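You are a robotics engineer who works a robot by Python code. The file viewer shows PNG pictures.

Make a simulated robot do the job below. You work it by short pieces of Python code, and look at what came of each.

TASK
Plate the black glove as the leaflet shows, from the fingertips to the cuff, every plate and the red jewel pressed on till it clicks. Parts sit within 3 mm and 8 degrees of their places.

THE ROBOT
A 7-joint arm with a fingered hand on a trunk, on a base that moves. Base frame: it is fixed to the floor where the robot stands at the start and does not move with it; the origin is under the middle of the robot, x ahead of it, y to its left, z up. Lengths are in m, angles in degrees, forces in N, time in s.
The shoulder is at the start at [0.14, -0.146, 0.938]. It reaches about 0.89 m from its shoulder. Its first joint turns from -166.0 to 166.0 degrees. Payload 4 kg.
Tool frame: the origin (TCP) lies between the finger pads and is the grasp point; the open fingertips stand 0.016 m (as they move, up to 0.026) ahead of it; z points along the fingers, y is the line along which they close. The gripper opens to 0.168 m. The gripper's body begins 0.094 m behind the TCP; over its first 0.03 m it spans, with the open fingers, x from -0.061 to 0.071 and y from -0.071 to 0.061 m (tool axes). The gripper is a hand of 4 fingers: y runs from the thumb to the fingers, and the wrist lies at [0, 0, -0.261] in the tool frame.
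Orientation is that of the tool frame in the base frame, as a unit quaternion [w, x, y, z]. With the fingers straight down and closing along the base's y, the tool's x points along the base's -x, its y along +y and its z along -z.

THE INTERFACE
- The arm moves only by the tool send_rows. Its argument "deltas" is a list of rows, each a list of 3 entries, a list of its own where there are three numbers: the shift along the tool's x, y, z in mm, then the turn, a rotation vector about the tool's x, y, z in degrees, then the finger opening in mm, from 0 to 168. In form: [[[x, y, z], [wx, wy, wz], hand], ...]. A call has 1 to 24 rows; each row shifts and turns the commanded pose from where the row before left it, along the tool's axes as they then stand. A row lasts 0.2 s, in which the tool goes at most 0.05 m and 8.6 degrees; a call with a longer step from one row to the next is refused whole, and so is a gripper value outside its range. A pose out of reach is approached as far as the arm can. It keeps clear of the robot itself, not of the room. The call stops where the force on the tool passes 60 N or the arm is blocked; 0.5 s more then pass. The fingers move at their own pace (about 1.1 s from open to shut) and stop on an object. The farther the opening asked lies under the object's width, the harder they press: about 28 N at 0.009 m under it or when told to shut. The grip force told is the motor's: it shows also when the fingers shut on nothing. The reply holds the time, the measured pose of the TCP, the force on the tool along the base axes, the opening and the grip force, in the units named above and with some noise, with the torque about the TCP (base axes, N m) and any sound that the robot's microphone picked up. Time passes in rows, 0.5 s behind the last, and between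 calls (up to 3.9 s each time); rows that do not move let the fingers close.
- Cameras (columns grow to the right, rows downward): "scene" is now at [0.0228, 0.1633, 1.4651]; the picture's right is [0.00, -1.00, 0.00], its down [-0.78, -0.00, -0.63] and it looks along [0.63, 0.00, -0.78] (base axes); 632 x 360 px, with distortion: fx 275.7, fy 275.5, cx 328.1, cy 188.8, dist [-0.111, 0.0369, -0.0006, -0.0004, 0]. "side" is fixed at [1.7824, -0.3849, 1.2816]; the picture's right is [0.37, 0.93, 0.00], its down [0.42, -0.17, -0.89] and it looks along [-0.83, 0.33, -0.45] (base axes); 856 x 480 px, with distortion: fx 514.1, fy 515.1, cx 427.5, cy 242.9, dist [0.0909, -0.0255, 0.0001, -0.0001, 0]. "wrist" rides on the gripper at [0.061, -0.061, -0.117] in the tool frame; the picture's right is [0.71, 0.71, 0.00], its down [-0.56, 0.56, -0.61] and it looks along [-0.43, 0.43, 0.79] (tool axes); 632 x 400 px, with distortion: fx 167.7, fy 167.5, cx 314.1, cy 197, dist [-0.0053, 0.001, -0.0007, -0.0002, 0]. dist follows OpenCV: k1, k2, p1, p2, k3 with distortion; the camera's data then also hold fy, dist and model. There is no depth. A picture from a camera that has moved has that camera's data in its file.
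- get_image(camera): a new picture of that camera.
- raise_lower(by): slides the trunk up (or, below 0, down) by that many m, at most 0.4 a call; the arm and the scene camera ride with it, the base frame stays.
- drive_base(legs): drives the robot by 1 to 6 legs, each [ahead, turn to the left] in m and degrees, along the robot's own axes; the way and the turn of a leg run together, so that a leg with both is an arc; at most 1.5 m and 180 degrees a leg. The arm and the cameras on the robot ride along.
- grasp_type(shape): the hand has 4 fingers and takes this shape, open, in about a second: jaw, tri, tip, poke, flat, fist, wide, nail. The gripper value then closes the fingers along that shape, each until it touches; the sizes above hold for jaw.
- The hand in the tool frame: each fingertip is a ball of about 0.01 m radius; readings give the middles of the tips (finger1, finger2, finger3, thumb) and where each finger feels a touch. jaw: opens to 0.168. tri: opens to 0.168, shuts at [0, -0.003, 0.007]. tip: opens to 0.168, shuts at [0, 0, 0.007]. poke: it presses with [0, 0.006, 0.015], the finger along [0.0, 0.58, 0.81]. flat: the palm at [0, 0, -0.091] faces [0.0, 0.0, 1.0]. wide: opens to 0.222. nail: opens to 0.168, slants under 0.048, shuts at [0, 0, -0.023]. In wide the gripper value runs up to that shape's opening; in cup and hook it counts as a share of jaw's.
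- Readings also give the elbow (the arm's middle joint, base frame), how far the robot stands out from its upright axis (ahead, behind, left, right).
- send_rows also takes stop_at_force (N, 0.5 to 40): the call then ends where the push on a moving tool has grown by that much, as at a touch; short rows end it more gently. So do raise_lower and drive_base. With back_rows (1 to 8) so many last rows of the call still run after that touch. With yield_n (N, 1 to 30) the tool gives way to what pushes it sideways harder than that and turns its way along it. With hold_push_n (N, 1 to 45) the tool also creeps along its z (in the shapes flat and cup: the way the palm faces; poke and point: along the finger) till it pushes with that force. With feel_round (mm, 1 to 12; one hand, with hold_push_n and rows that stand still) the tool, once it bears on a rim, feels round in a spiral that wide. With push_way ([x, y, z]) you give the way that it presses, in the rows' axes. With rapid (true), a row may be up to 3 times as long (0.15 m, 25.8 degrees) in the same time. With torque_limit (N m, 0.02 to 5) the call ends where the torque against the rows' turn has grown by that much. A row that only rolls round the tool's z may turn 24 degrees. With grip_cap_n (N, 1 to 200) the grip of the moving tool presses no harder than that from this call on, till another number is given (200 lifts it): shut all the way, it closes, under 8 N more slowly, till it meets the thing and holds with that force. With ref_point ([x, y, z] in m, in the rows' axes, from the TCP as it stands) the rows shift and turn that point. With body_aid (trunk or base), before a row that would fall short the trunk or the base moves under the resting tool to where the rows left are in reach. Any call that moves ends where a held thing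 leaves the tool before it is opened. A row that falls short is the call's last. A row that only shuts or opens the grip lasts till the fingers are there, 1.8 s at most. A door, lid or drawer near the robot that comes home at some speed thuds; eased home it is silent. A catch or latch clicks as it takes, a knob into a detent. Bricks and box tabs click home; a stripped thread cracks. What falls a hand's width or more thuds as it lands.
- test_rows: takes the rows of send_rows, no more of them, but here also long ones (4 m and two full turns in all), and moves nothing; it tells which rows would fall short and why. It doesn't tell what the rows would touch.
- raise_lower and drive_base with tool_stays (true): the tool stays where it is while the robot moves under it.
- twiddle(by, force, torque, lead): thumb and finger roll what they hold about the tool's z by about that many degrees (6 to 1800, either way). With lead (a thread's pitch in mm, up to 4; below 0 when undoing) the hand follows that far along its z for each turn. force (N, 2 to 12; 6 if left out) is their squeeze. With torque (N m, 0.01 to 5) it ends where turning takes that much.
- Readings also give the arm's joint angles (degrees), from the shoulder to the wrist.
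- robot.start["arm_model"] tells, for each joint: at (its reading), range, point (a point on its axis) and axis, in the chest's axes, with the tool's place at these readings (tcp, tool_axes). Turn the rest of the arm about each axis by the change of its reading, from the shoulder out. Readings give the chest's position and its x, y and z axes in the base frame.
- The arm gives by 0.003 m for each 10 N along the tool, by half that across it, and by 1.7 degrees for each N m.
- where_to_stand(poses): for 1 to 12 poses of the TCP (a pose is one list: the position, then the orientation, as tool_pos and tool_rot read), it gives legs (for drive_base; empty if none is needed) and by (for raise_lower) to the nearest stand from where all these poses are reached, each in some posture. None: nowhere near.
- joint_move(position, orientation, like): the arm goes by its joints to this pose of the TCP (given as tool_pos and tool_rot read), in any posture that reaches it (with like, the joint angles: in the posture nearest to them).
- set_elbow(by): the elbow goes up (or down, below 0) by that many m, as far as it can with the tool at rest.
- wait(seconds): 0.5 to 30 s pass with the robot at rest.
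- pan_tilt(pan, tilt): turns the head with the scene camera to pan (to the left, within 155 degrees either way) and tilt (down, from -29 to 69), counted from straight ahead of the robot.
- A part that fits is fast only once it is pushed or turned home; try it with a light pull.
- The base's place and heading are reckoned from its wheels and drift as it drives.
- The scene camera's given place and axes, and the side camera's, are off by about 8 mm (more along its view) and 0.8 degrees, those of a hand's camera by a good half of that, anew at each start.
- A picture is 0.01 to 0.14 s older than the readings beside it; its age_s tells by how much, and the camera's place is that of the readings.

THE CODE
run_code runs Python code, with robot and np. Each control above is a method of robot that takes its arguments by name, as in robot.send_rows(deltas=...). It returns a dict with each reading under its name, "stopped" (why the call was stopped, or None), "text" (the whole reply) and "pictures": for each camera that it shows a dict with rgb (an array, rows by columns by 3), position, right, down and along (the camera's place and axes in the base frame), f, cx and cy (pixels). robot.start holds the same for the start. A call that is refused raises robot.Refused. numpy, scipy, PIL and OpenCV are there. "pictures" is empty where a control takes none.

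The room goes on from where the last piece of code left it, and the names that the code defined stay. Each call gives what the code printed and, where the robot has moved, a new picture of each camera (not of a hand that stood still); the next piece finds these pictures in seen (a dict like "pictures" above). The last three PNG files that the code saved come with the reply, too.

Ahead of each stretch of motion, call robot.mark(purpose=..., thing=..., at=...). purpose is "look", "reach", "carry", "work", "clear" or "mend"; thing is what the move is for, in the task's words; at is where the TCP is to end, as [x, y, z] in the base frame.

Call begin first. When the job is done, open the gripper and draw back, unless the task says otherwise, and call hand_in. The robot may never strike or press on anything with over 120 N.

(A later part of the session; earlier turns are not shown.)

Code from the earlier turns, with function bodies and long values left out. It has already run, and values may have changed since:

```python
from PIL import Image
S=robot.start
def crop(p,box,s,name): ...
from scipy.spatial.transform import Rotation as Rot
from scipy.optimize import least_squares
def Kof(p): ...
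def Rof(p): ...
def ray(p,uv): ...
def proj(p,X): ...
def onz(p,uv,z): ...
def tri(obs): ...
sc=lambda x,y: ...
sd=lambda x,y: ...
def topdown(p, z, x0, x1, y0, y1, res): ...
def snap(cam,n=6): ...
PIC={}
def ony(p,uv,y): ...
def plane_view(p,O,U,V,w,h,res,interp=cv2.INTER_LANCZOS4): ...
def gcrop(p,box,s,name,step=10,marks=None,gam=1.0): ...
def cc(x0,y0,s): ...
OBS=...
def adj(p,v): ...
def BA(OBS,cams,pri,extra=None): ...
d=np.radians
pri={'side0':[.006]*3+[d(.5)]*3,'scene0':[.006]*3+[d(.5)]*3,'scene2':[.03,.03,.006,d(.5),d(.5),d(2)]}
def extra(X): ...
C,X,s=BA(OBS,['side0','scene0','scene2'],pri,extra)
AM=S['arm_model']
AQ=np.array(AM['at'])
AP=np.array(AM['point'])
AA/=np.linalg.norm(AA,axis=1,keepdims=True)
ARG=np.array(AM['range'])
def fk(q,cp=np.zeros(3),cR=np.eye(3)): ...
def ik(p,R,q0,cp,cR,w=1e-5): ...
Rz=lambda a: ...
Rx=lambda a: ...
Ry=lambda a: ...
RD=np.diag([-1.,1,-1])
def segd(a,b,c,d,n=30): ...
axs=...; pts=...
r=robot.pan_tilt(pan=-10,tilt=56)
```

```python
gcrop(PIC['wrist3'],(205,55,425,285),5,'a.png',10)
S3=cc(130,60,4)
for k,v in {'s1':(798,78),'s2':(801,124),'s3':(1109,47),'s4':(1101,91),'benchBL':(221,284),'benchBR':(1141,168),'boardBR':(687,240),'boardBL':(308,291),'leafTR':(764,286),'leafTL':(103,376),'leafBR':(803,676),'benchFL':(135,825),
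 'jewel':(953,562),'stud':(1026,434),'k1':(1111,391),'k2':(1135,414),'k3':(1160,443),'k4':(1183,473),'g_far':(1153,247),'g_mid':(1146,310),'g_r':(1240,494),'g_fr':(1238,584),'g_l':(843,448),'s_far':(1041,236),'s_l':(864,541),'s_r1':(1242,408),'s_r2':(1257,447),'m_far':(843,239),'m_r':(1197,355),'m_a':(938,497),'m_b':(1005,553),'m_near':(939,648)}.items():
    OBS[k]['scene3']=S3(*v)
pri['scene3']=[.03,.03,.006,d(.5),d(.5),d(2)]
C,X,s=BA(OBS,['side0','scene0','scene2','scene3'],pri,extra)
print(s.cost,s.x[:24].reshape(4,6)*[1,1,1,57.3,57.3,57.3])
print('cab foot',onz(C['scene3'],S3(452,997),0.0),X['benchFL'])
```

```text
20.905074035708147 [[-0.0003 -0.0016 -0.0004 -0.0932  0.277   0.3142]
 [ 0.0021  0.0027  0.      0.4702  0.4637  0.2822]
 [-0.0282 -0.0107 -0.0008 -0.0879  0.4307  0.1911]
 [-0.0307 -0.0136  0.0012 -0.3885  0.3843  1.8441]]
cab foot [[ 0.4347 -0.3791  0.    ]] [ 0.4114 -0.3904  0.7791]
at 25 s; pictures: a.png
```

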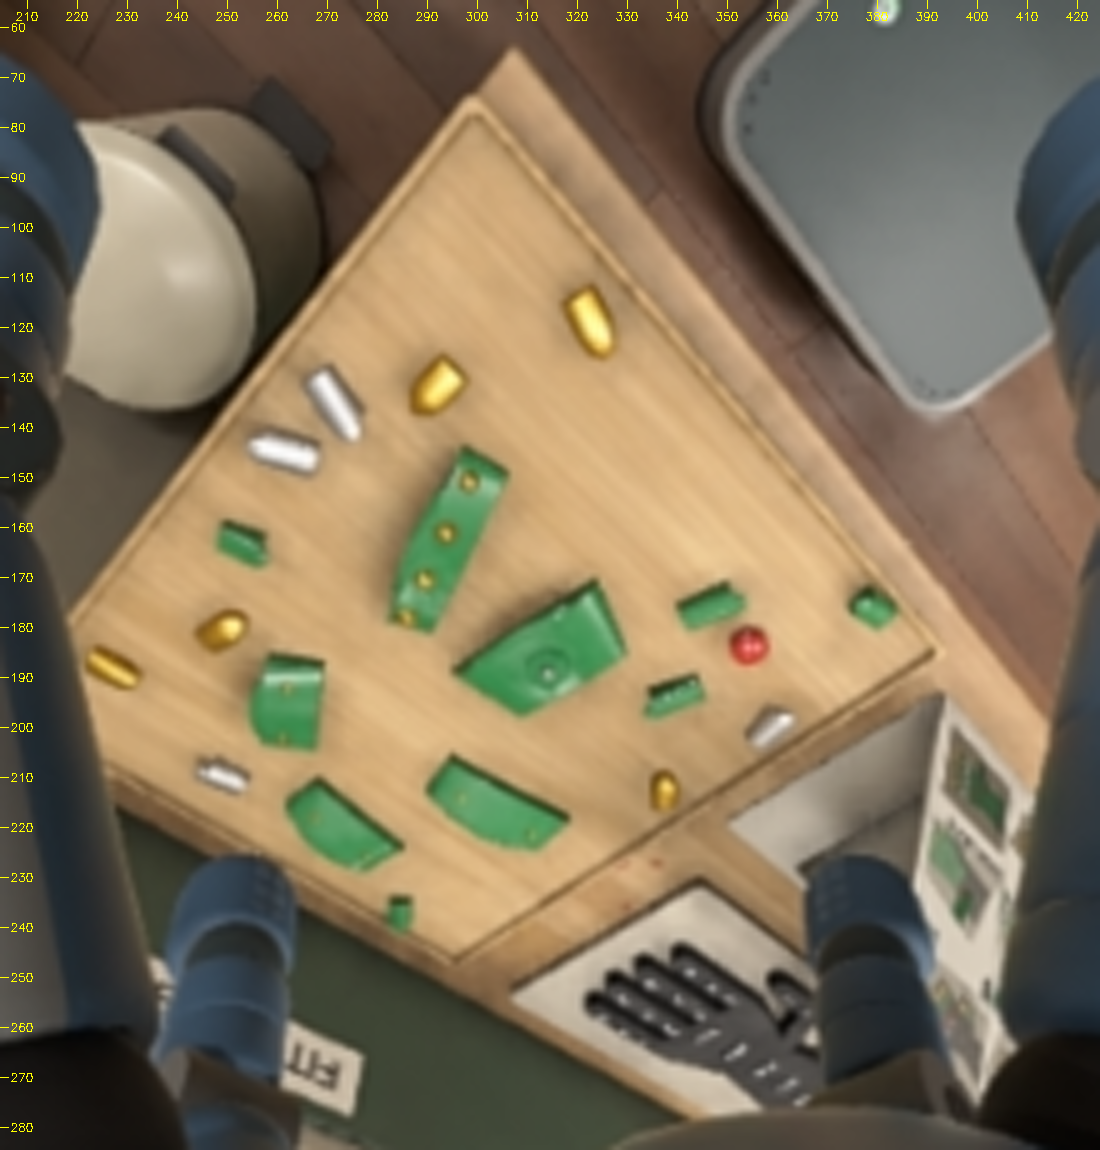

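```python
W3=cc(205,55,5)
for k,v in {'benchFR':(515,47),'boardBR':(510,996),'boardFR':(700,880),'leafBR':(943,693),'jewel':(749,645),'stud':(548,673),'k1':(406,617),'k2':(425,580),'k3':(446,533),'k4':(469,482),'g_far':(113,668),'g_mid':(223,630),'g_r':(438,386),'g_fr':(590,321),'g_l':(664,791),'s_far':(222,776),'s_l':(771,728),'s_r1':(285,451),'s_r2':(334,403),'m_far':(401,913),'m_r':(243,543),'m_a':(675,696),'m_b':(711,605),'m_near':(873,608)}.items():
    OBS[k]['wrist3']=W3(*v)
pri['wrist3']=[.03,.03,.004,d(.4),d(.4),d(2)]
cams=['side0','scene0','scene2','scene3','wrist3']
C,X,s=BA(OBS,cams,pri,extra)
print(s.cost,s.x[:30].reshape(5,6)*[1,1,1,57.3,57.3,57.3])
v=s.x[24:30];Rw=Rz(np.degrees(v[5]))
w2o=lambda Xw:(np.array(Xw)-C['wrist3']['position'])@Rw+PIC['wrist3']['position']
hd=Rz(87.6);b0=np.array([1.027,-0.7198,0])
for k in ('benchFL','benchFR','l1','l3','g_far','m_far','bar5'): print(k,X[k],w2o(X[k]),(w2o(X[k])-b0)@hd)
for uv in [(452,997),(443,988),(700,950)]:
  for z in (0,0.08): print(uv,z,(w2o(onz(C['scene3'],S3(*uv),z))-b0)@hd)
for uv in [(290,886),(1252,726),(1198,784),(364,929),(406,962),(1160,832)]:
    dd=ray(C['scene3'],S3(*uv))[0];xx=0.45 if uv[0]<600 else 1.34;t=(xx-C['scene3']['position'][0])/dd[0];Pp=C['scene3']['position']+t*dd;print(uv,Pp,(w2o(Pp)-b0)@hd)
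for z in (0.15,0.2,0.25): print((onz(PIC['wrist3'],[W3(760,200),W3(880,375),W3(1000,380),W3(780,20)],z)-b0)@hd)
```

```text
25.82512420836452 [[ 0.0001 -0.0019  0.0012 -0.135   0.2632  0.2927]
 [ 0.0029  0.0028  0.0007  0.4656  0.4432  0.2607]
 [-0.0286 -0.0104  0.     -0.0979  0.3887  0.1325]
 [-0.0314 -0.0135  0.0022 -0.4001  0.3367  1.7854]
 [-0.041   0.0043 -0.0019  0.143   0.2325  2.1668]]
benchFL [ 0.412  -0.3903  0.7803] [ 0.4547 -0.3585  0.7822] [0.337  0.587  0.7822]
benchFR [ 1.3785 -0.4079  0.7788] [ 1.4198 -0.4126  0.7807] [ 0.3233 -0.3796  0.7807]
l1 [0.8293 0.0555 0.8203] [0.8885 0.0712 0.8222] [0.7845 0.1715 0.8222]
l3 [0.7703 0.0552 0.8206] [0.8295 0.0732 0.8226] [0.784  0.2305 0.8226]
g_far [1.3466 0.0265 0.7926] [1.4043 0.0227 0.7945] [ 0.7577 -0.3459  0.7945]
m_far [1.0442 0.091  0.7957] [1.1046 0.0986 0.7976] [ 0.8209 -0.0433  0.7976]
bar5 [0.567  0.0075 0.8205] [0.6245 0.0331 0.8224] [0.7354 0.4337 0.8224]
(452, 997) 0 [[0.3488 0.5636 0.0019]]
(452, 997) 0.08 [[0.3315 0.5423 0.0819]]
(443, 988) 0 [[0.3625 0.5753 0.0019]]
(443, 988) 0.08 [[0.3445 0.5534 0.0819]]
(700, 950) 0 [[0.3539 0.2263 0.0019]]
(700, 950) 0.08 [[0.3364 0.2225 0.0819]]
(290, 886) [ 0.45   -0.3878  0.5851] [0.3397 0.549  0.587 ]
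(1252, 726) [ 1.34   -0.4044  0.5875] [ 0.3267 -0.3411  0.5895]
(1198, 784) [ 1.34   -0.4019  0.4229] [ 0.3292 -0.3411  0.4248]
(364, 929) [ 0.45   -0.3803  0.3907] [0.3472 0.549  0.3927]
(406, 962) [ 0.45   -0.3851  0.2485] [0.3424 0.549  0.2504]
(1160, 832) [ 1.34   -0.4065  0.2703] [ 0.3246 -0.3411  0.2722]
[[ 0.2327 -0.1075  0.15  ]
 [ 0.2398  0.1587  0.15  ]
 [ 0.1339  0.2739  0.15  ]
 [ 0.1228 -0.2222  0.15  ]]
[[ 0.2364 -0.1191  0.2   ]
 [ 0.2432  0.1351  0.2   ]
 [ 0.1421  0.245   0.2   ]
 [ 0.1315 -0.2287  0.2   ]]
[[ 0.2401 -0.1308  0.25  ]
 [ 0.2466  0.1114  0.25  ]
 [ 0.1503  0.2162  0.25  ]
 [ 0.1402 -0.2353  0.25  ]]
at 25 s; pictures: none, as the robot has not moved
```

```python
robot.mark(purpose='reach',thing='the stand at the bench between the tray and the glove',at=[1.35,-0.30,1.145])
r=robot.drive_base(legs=[[0.058,-0.6]])
print(r['text'])
robot.mark(purpose='reach',thing='the first gold fingertip plate',at=[1.35,-0.30,1.145])
r=robot.grasp_type(shape='nail')
print(r['text'])
PIC['scene4']=snap('scene',6);PIC['side4']=snap('side',4);PIC['wrist4']=snap('wrist',12)
gcrop(PIC['side4'],(60,0,480,260),3,'a.png',20)
```

```text
time_s: 27.0
tool_pos: [1.3541, -0.3047, 1.1452]
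tool_rot: [0.0, -0.688, 0.726, -0.001]
contact_force: [0.8, -0.7, -0.1]
ft_torque: [-0.01, -0.04, -0.01]
grip_width: 0.168
gripper_force: 0.1
shape: jaw
fingertips: [[0.0928, 0.0002, 0.007], [-0.0002, 0.0932, 0.0067], [-0.0931, 0.001, 0.0069], [0.0004, -0.0927, 0.0065]]
joint angles: [61.4, -26.9, -7.3, 97.2, -2.1, 90.1, -122.4]
elbow: [1.1803, -0.5335, 1.3707]
trunk travel left (down, up): [-0.589, 0.001]
robot x, y, heading: [1.0276, -0.6693, 86.9]
stands out: [0.484, 0.258, 0.267, 0.412]
chest position: [1.0271, -0.6672, 1.1048]
chest axes: [[0.0534, 0.9986, -0.0001], [-0.9986, 0.0534, 0.0001], [0.0001, 0.0001, 1.0]]
head pan, tilt: [-10.0, 56.1]
time_s: 27.9
tool_pos: [1.354, -0.3048, 1.1453]
tool_rot: [0.0, -0.689, 0.725, -0.001]
contact_force: [0.3, -0.2, 1.2]
ft_torque: [0.03, 0.0, 0.01]
grip_width: 0.168
gripper_force: 0.0
shape: nail
fingertips: [[0.1216, 0.0002, -0.0111], [-0.0002, 0.0932, 0.0067], [-0.1218, 0.0005, -0.0105], [0.0004, -0.0927, 0.0065]]
joint angles: [61.4, -26.9, -7.3, 97.2, -2.1, 90.1, -122.4]
elbow: [1.1803, -0.5335, 1.3707]
trunk travel left (down, up): [-0.589, 0.001]
robot x, y, heading: [1.0276, -0.6693, 87.0]
stands out: [0.515, 0.258, 0.267, 0.412]
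chest position: [1.0271, -0.6673, 1.1048]
chest axes: [[0.053, 0.9986, 0.0], [-0.9986, 0.053, 0.0001], [0.0001, 0.0, 1.0]]
head pan, tilt: [-10.0, 56.1]
at 28 s; pictures: scene, wrist, side, a.png
```

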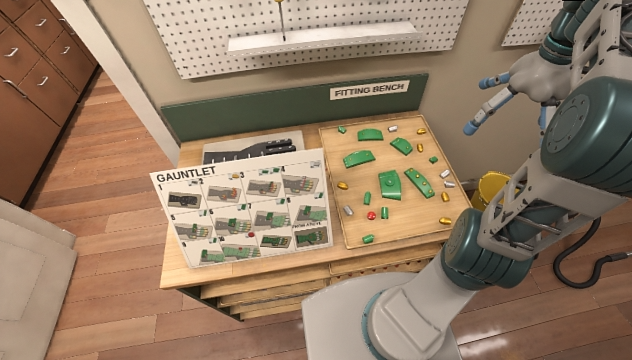

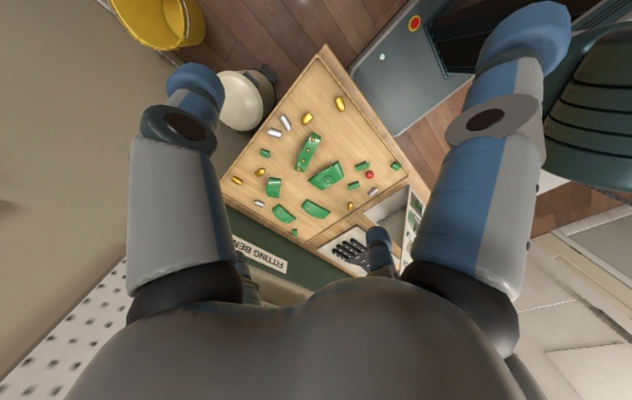

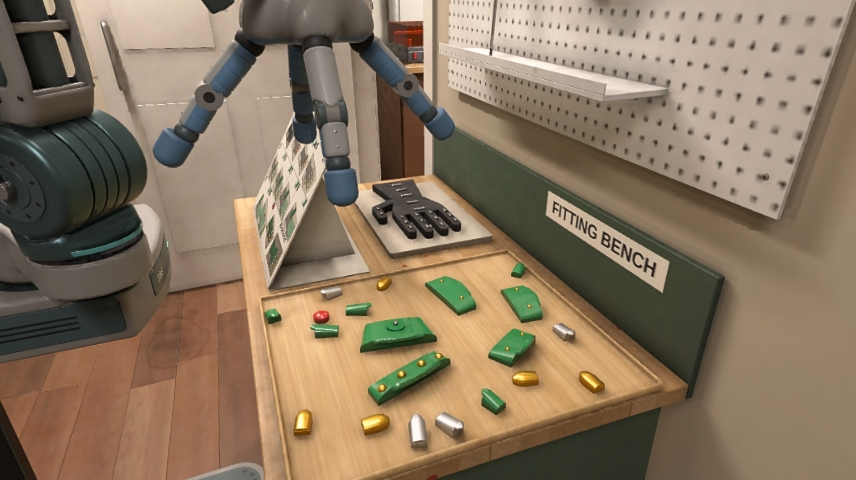

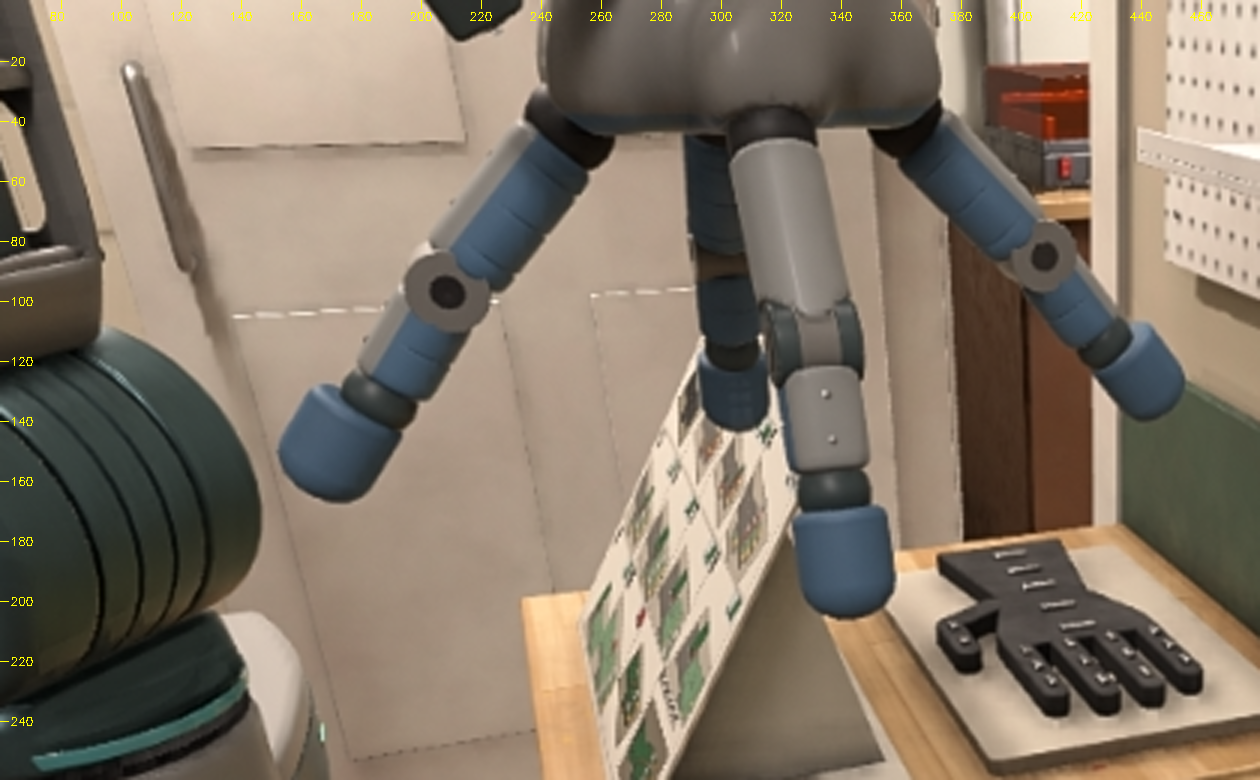

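```python
def q2R(q): return Rot.from_quat([q[1],q[2],q[3],q[0]]).as_matrix()
def R2q(R):
    x=Rot.from_matrix(R).as_quat();return [x[3],x[0],x[1],x[2]]
from scipy.spatial.transform import Slerp
ST={'r':r,'open':168.,'cmd':None}
def pose(r=None):
    r=r or ST['r'];return np.array(r['tool_pos']),q2R(r['tool_rot'])
def brief(r):
    p,R=pose(r)
    ex=[l for l in r['text'].split('\n') if not l.startswith(('time_s','tool_pos','tool_rot','contact_force','ft_torque','grip_width','gripper_force','shape','fingertips','joint angles','elbow','trunk','robot x','stands','chest','head'))]
    print('t',r['time_s'],'p',p,'yaw %.1f'%np.degrees(np.arctan2(-R[1,0],-R[0,0])),'z',R[:,2].round(3),'F',r['contact_force'],'T',r['ft_torque'],'w',r['grip_width'],'g',r['gripper_force'],'q',r['joint angles'],'chest z',r['chest position'][2],ex)
def mkrows(wps,start=None,op0=None,step=0.04,astep=8.0):
    # wps: (pos,R,opening[,step]) ; straight pieces, rotation by slerp
    p,R=start or pose();op=ST['open'] if op0 is None else op0;rows=[]
    for w in wps:
        p1,R1,o1=np.array(w[0],float),w[1],w[2];st=w[3] if len(w)>3 else step
        rv=Rot.from_matrix(R.T@R1).as_rotvec()
        n=max(1,int(np.ceil(np.linalg.norm(p1-p)/st-1e-6)),int(np.ceil(np.degrees(np.linalg.norm(rv))/astep-1e-6)))
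        Rc=R
        for i in range(n):
            rows.append([(Rc.T@(p1-p)/n*1000).round(3).tolist(),np.degrees(rv/n).round(4).tolist(),float(o1)])
            Rc=Rc@Rot.from_rotvec(rv/n).as_matrix()
        p,R,op=p1,R1,o1
    return rows,(p,R)
def send(rows,show=True,**kw):
    r=None
    for i in range(0,len(rows),24):
        r=robot.send_rows(deltas=rows[i:i+24],**kw);ST['r']=r;ST['open']=rows[min(i+24,len(rows))-1][2]
        if show: brief(r)
        if r['stopped']: break
    return r
def go(wps,step=0.04,**kw):
    rows,end=mkrows(wps,step=step);r=send(rows,**kw);ST['cmd']=end
    p,R=pose();print('  err mm',((p-end[0])*1000).round(1),'deg',np.degrees(Rot.from_matrix(R@end[1].T).as_rotvec()).round(2),'rows',len(rows))
    return r
def TR(yaw,lean=0):
    # tool down; -x of the tool (the plate's nose) points along yaw; lean>0 moves the wrist toward the nose
    return Rz(yaw)@Ry(lean)@RD
gcrop(PIC['wrist4'],(205,35,435,285),5,'a.png',10)
```

```text
at 28 s; pictures: a.png
```

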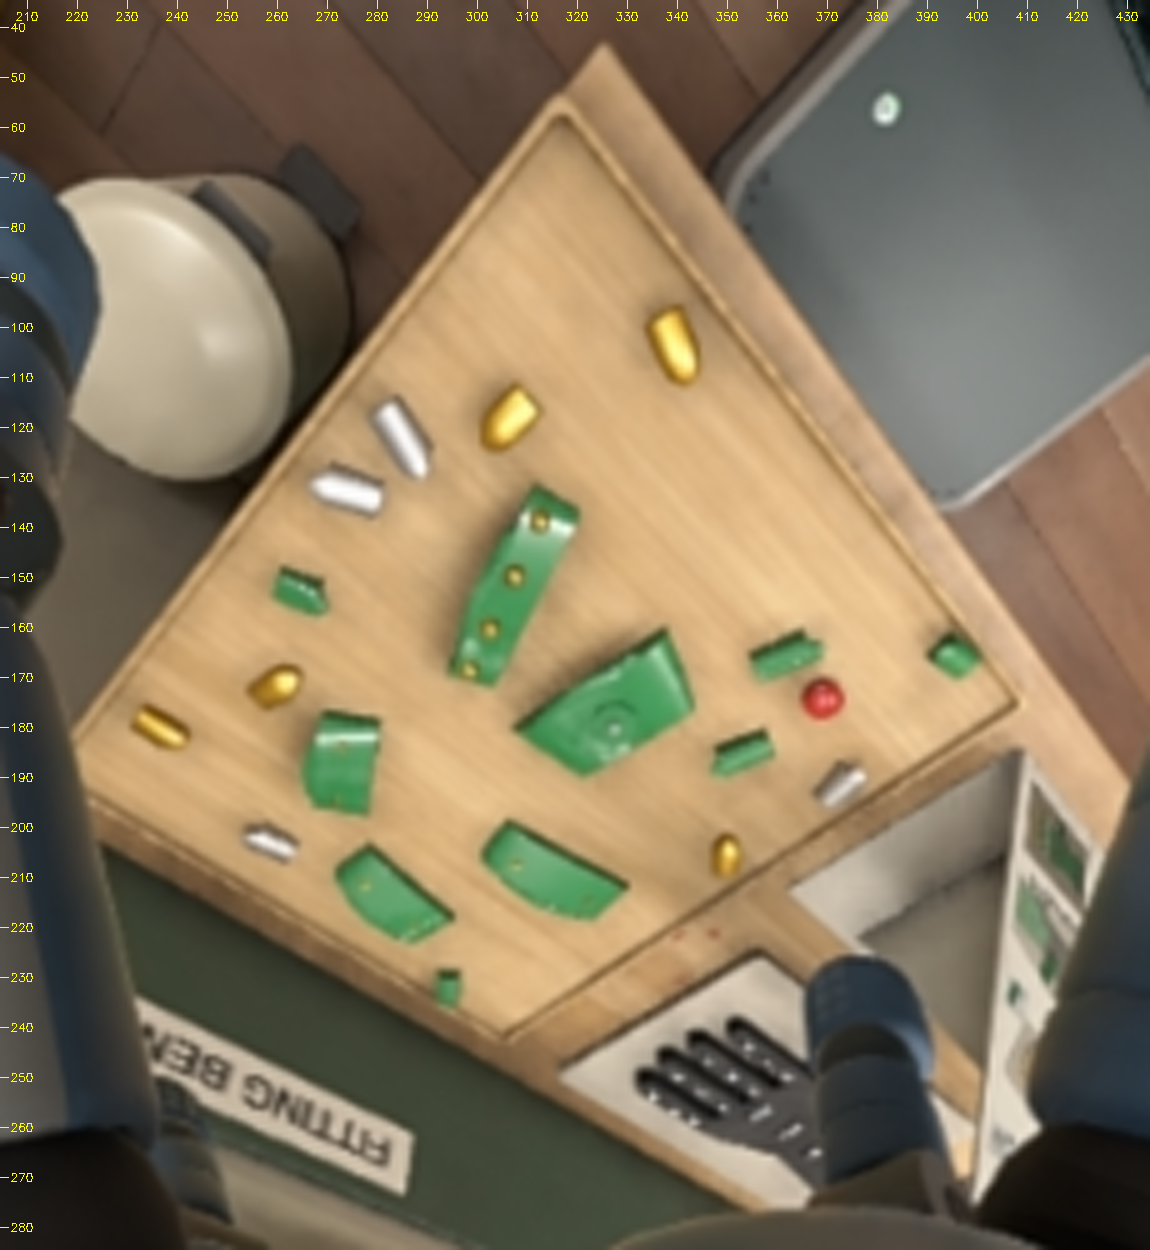

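```python
W4=cc(205,35,5)
for k,v in {'benchFR':(605,42),'boardBR':(560,1076),'boardFR':(760,952),'jewel':(822,698),'stud':(614,730),'k1':(469,669),'k2':(490,629),'k3':(514,576),'k4':(540,521),'g_far':(160,726),'g_mid':(275,686),'g_r':(510,418),'g_fr':(673,345),'g_l':(726,857),'s_far':(271,842),'s_l':(841,786),'s_r1':(347,492),'s_r2':(402,437),'m_far':(448,988),'m_r':(301,591),'m_a':(742,753),'m_b':(786,655),'m_near':(953,656)}.items():
    OBS[k]['wrist4']=W4(*v)
pri['wrist4']=[.03,.03,.004,d(.4),d(.4),d(2)]
cams=['side0','scene0','scene2','scene3','wrist3','wrist4']
C,X,s=BA(OBS,cams,pri,extra)
print(s.cost,s.x[:36].reshape(6,6)*[1,1,1,57.3,57.3,57.3])
v=s.x[30:36];Rw=Rz(np.degrees(v[5]));c_w=C['wrist4']['position'].copy();c_o=PIC['wrist4']['position'].copy()
w2o=lambda Xw:(np.array(Xw)-c_w)@Rw+c_o
XO={k:w2o(X[k]) for k in X}
J1=np.array(ST['r']['chest position'])+0.06*np.array(ST['r']['chest axes'][0])
for k in XO:
    if k[:2] in('g_','s_','m_') or k in('l1','l3','bar5','th1','shelfL_low','shelfR_low','benchFL','benchFR'): print(k,XO[k],np.linalg.norm((XO[k]-J1)[:2]).round(3))
robot.mark(purpose='reach',thing='the first gold fingertip plate',at=[*XO['g_r'][:2],0.80])
r=go([([XO['g_r'][0],XO['g_r'][1]-0.005,0.97],TR(90),60)])
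print(r['fingertips'])
PIC['w5']=snap('wrist',12);PIC['w5']['r']=r;PIC['s5']=snap('side',3)
```

```text
30.21339605318161 [[ 0.0007 -0.0022  0.0018 -0.1707  0.2545  0.2712]
 [ 0.0034  0.0029  0.0008  0.4593  0.4331  0.2387]
 [-0.0287 -0.0102  0.0003 -0.1149  0.3657  0.0897]
 [-0.0316 -0.0135  0.0026 -0.4148  0.3126  1.7441]
 [-0.0408  0.0038 -0.0013  0.1207  0.2021  2.12  ]
 [-0.0421  0.0055 -0.0011  0.1207  0.1617  2.0798]]
shelfL_low [0.7756 0.0803 1.1536] 0.733
shelfR_low [1.3145 0.0506 1.1546] 0.717
benchFL [ 0.4542 -0.3612  0.7816] 0.626
benchFR [ 1.4194 -0.4145  0.7804] 0.434
g_far [1.4038 0.0209 0.794 ] 0.731
g_mid [ 1.3628 -0.0583  0.7941] 0.642
g_r [ 1.3556 -0.2759  0.7937] 0.464
g_fr [ 1.3163 -0.3568  0.7938] 0.38
g_l [ 1.0402 -0.1534  0.794 ] 0.454
s_far [1.2986 0.0556 0.7967] 0.715
s_l [ 1.0325 -0.25    0.7951] 0.357
s_r1 [ 1.3968 -0.192   0.797 ] 0.554
s_r2 [ 1.3913 -0.2328  0.7965] 0.52
m_far [1.104  0.0967 0.7969] 0.708
m_r [ 1.3853 -0.1232  0.7957] 0.6
m_a [ 1.1039 -0.2221  0.7951] 0.392
m_b [ 1.1405 -0.2868  0.795 ] 0.339
m_near [ 1.0629 -0.356   0.7946] 0.253
l1 [0.8877 0.0691 0.8215] 0.691
l3 [0.8287 0.071  0.8219] 0.708
bar5 [0.6237 0.0307 0.8217] 0.757
th1 [ 0.7861 -0.0685  0.8209] 0.592
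t 29.4 p [ 1.36   -0.2791  0.9701] yaw 89.8 z [ 0.001  0.001 -1.   ] F [0.1, 0.2, -0.3] T [0.01, -0.04, -0.02] w 0.0819 g 0.0 q [61.5, -29.5, 4.6, 120.2, 0.0, 55.2, -124.8] chest z 1.1049 ["joints allow a turn about the tool's z of: [320.0, -50.0]"]
  err mm [4.4 1.8 0.1] deg [ 0.08 -0.08 -0.24] rows 5
[[0.1243, -0.0002, -0.0125], [0.0003, 0.0534, 0.0068], [-0.1239, 0.0002, -0.0116], [0.0004, -0.0482, 0.0072]]
at 30 s; pictures: scene, wrist, side
```

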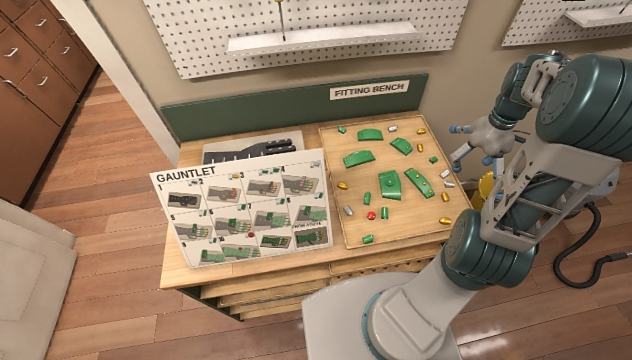

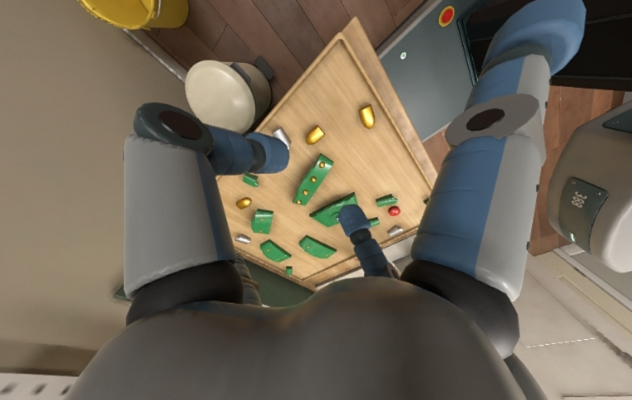

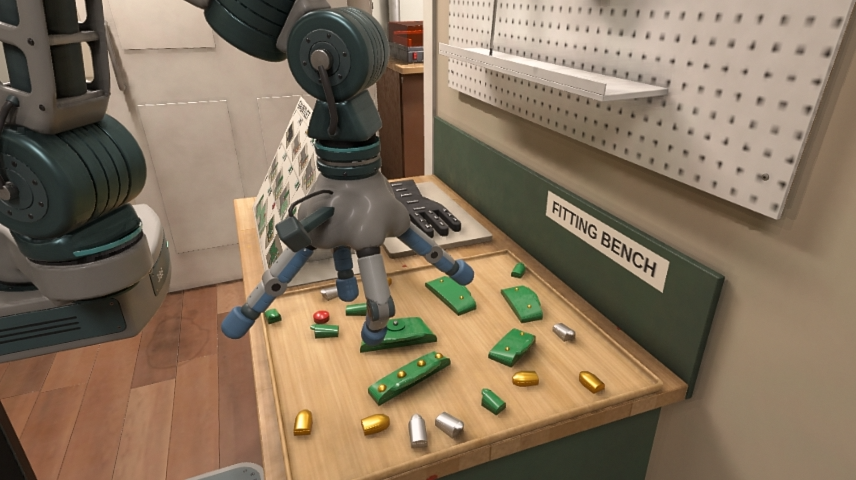

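```python
print(PIC['w5']['position'],r['chest position'])
r=go([([XO['g_r'][0],XO['g_r'][1],0.865],TR(90),30)])
print(r['fingertips'])
PIC['w6']=snap('wrist',12);PIC['w6']['r']=r;PIC['s6']=snap('side',3)
gcrop(PIC['w6'],(200,40,460,300),4,'a.png',20)
gcrop(PIC['s6'],(240,240,520,470),4,'b.png',20)
```

```text
[ 1.4214 -0.3417  1.0854] [1.0269, -0.6676, 1.1049]
t 30.9 p [ 1.3518 -0.2755  0.8653] yaw 90.2 z [-0.004  0.001 -1.   ] F [-0.7, -0.3, 0.4] T [0.0, 0.0, 0.0] w 0.0305 g 0.1 q [60.7, -29.6, 18.7, 126.8, -0.3, 34.5, -124.2] chest z 1.1048 ["joints allow a turn about the tool's z of: [320.0, -50.0]"]
  err mm [-3.8  0.4  0.3] deg [0.08 0.24 0.24] rows 3
[[0.1237, -0.0001, -0.0122], [0.0003, 0.0233, -0.0244], [-0.1235, -0.0008, -0.0118], [-0.0001, -0.0236, -0.0241]]
at 31 s; pictures: scene, wrist, side, a.png, b.png
```

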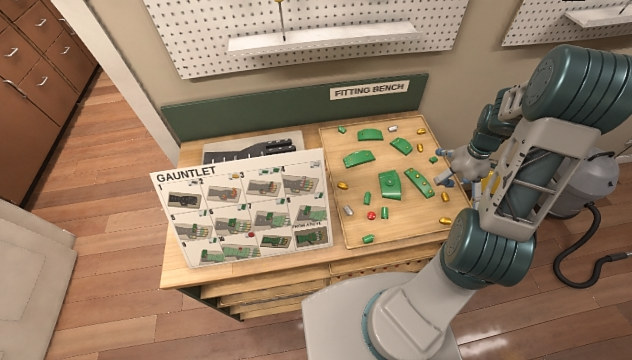

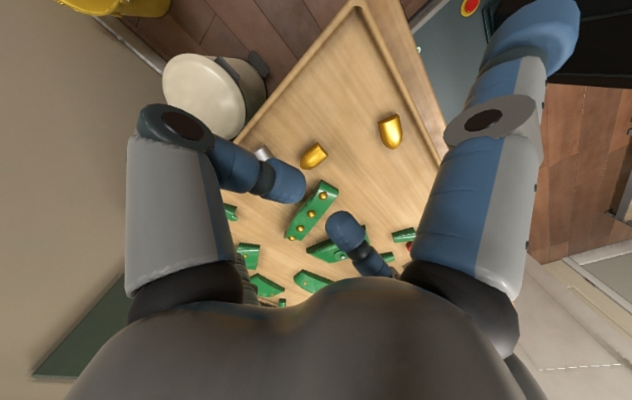

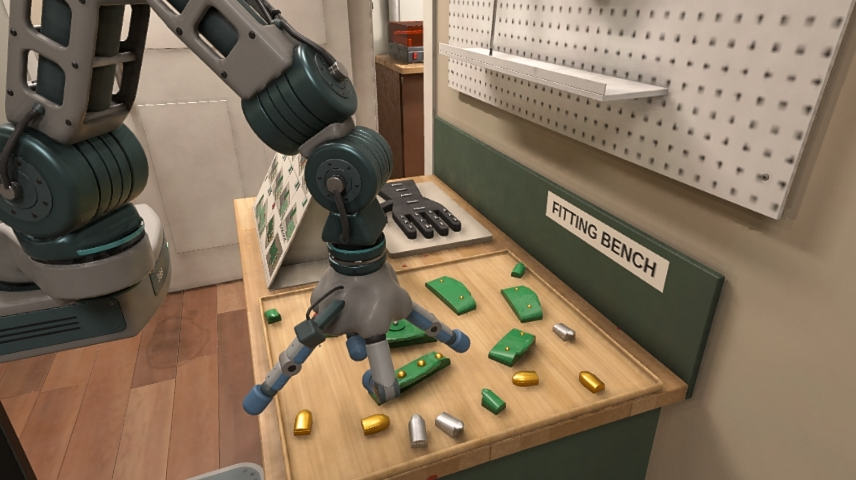

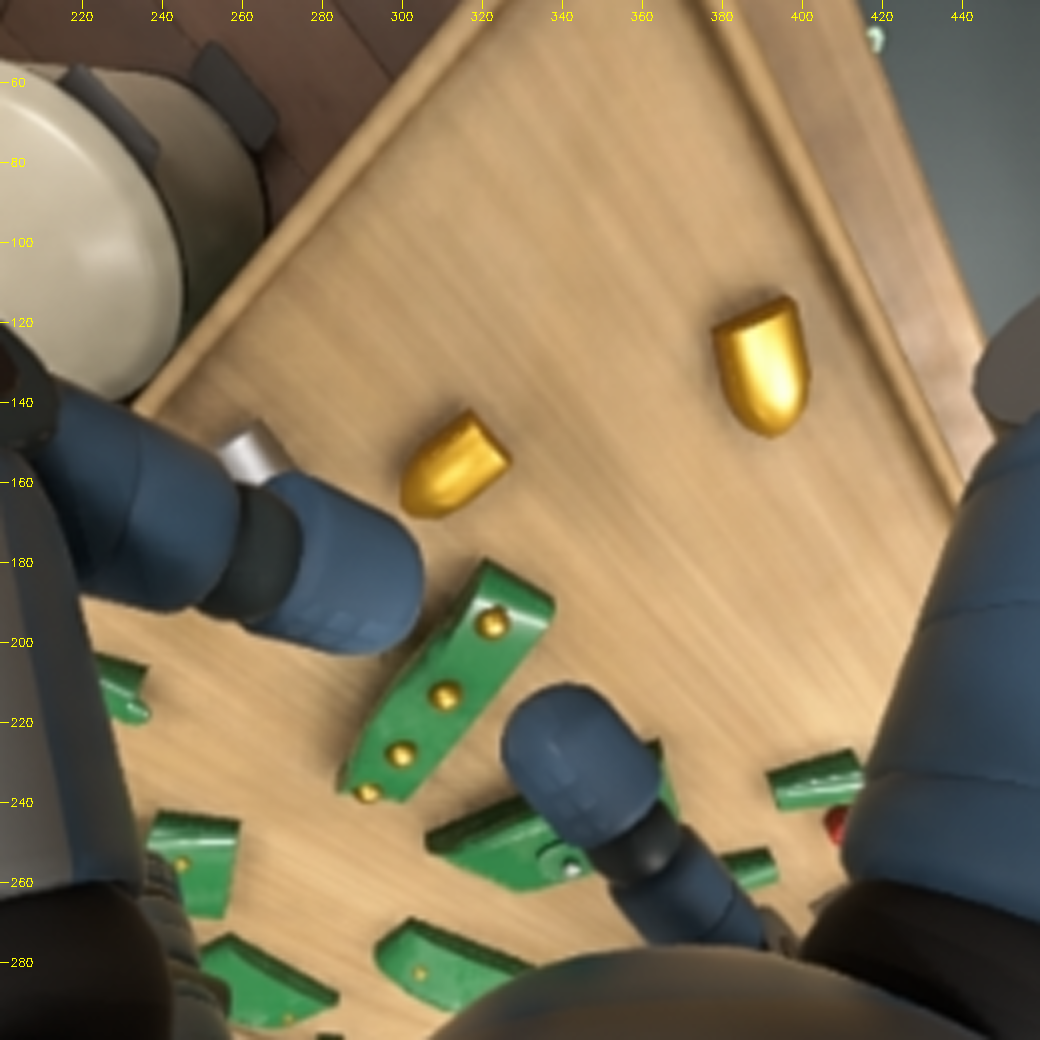

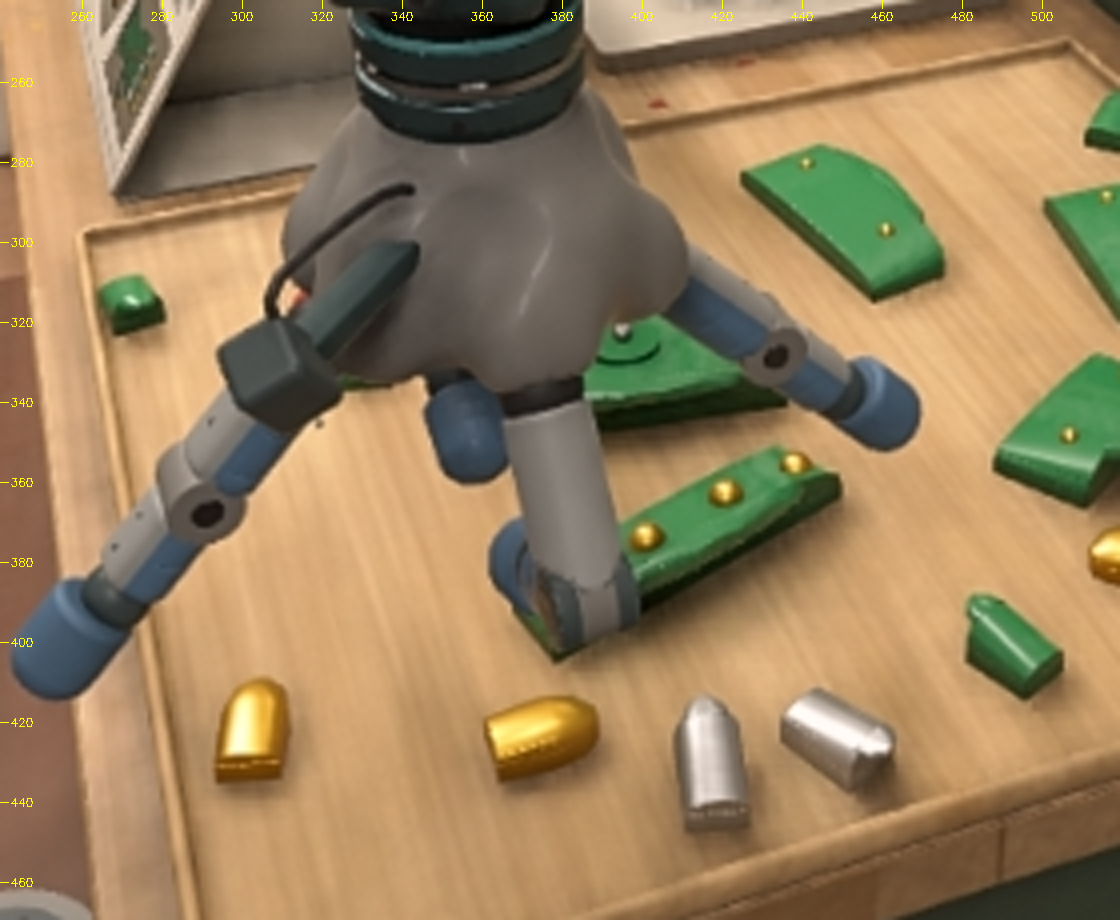

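```python
print(onz(PIC['w6'],(313.5,155.5),0.792),onz(PIC['w5'],(315.5,134.5),0.792))
r=robot.grasp_type(shape='tip');ST['r']=r;ST['open']=168;brief(r);print(r['fingertips'])
PIC['w7']=snap('wrist',12);PIC['w7']['r']=r
r=go([([XO['g_r'][0],XO['g_r'][1],0.835],TR(92),34,0.008)])
print(r['fingertips'])
PIC['w8']=snap('wrist',12);PIC['w8']['r']=r;PIC['s8']=snap('side',3)
gcrop(PIC['w8'],(220,90,420,290),5,'a.png',10)
gcrop(PIC['s8'],(240,280,520,470),4,'b.png',20)
```

```text
[[ 1.3552 -0.277   0.792 ]] [[ 1.3542 -0.2783  0.792 ]]
t 31.8 p [ 1.3519 -0.2756  0.8655] yaw 90.2 z [-0.004  0.001 -1.   ] F [0.0, -0.5, 0.1] T [-0.03, 0.0, 0.02] w 0.1655 g 0.1 q [60.7, -29.6, 18.7, 126.8, -0.3, 34.5, -124.2] chest z 1.1048 []
[[0.1238, -0.0004, -0.0126], [0.0003, 0.0911, 0.0072], [-0.1243, 0.0004, -0.0125], [-0.0001, -0.0917, 0.0076]]
t 33.1 p [ 1.355  -0.2764  0.834 ] yaw 91.9 z [ 0.    -0.003 -1.   ] F [0.7, -0.6, 0.0] T [-0.02, 0.02, -0.01] w 0.0885 g 0.1 q [60.8, -29.6, 24.7, 126.5, 0.0, 29.0, -126.2] chest z 1.1048 ["joints allow a turn about the tool's z of: [320.0, -50.0]"]
  err mm [-0.6 -0.5 -1. ] deg [-0.16 -0.   -0.06] rows 4
[[0.1238, -0.0004, -0.0126], [-0.0002, 0.0554, 0.0072], [-0.1243, 0.0004, -0.0125], [0.0, -0.0534, 0.0078]]
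at 34 s; pictures: scene, wrist, side, a.png, b.png
```

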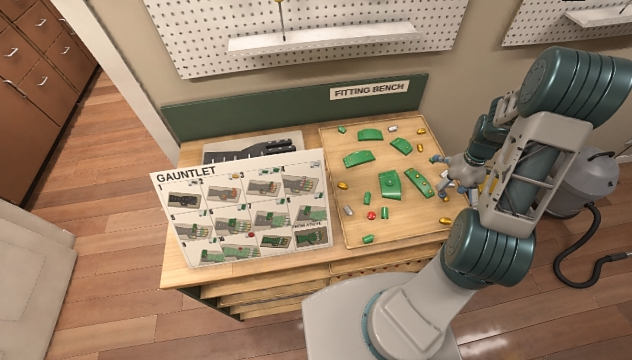

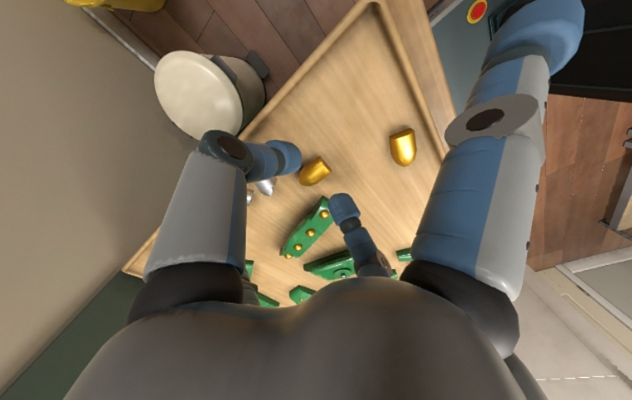

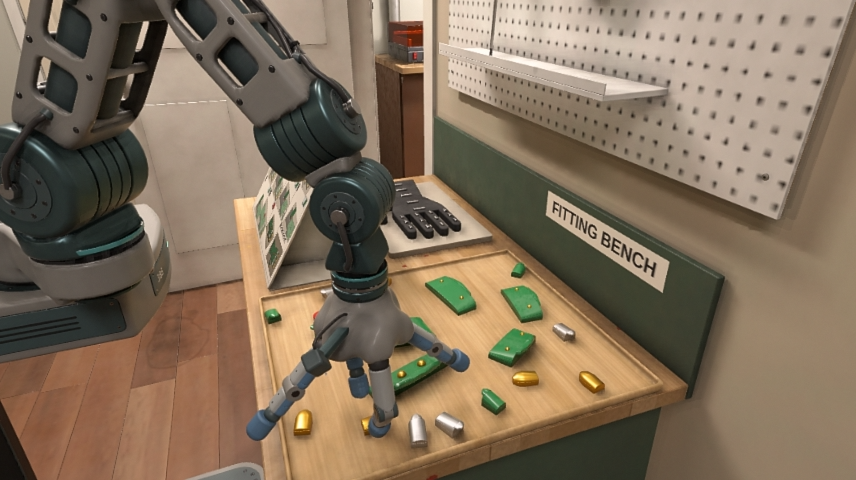

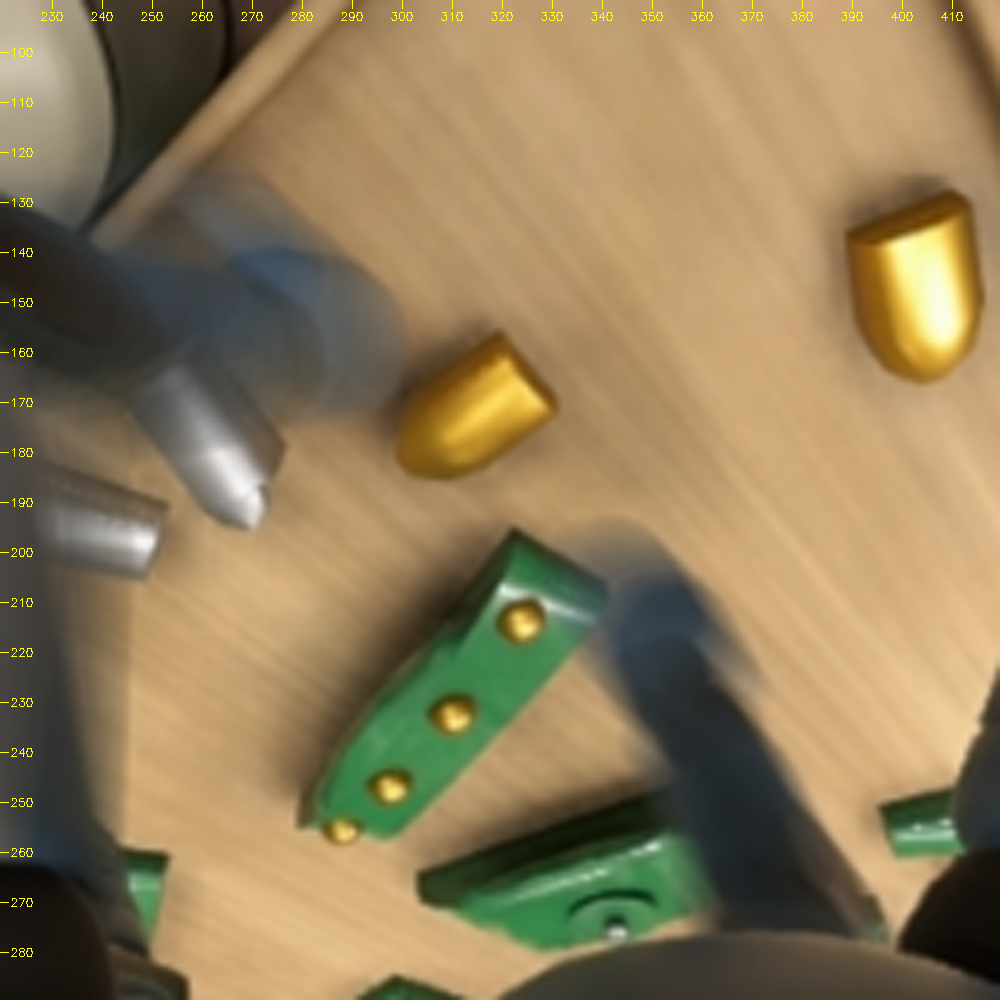

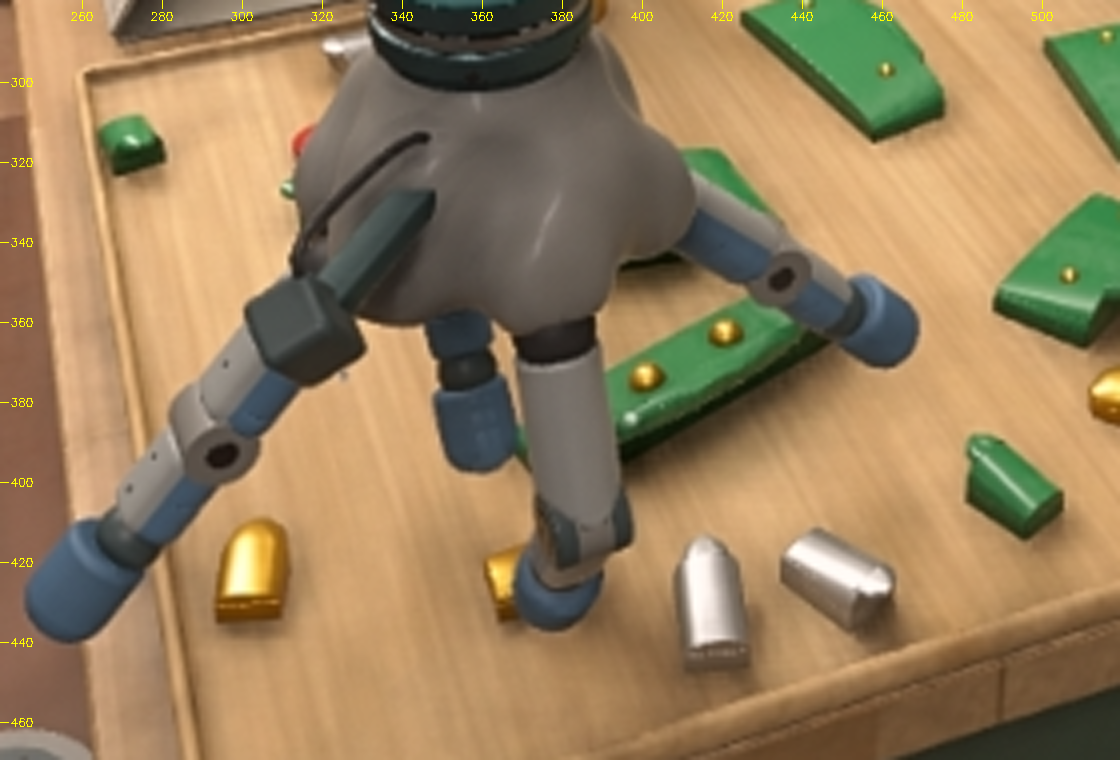

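```python
PIC['w8']=snap('wrist',12);PIC['w8']['r']=r;PIC['s8']=snap('side',5);PIC['c8']=snap('scene',3)
print(PIC['w8']['sd'],PIC['w8']['position'])
gcrop(PIC['w8'],(220,100,430,290),6,'a.png',10)
a=gcrop(PIC['side0'],(280,380,520,460),6,None,10);b=gcrop(PIC['side0'],(255,270,405,350),9,None,10)
Image.fromarray(np.vstack([a[:,:1350],b])).save('b.png')
gcrop(PIC['s8'],(330,360,430,460),9,'c.png',10)
```

```text
5.09893798828125 [ 1.419  -0.336   0.9524]
at 34 s; pictures: a.png, b.png, c.png
```

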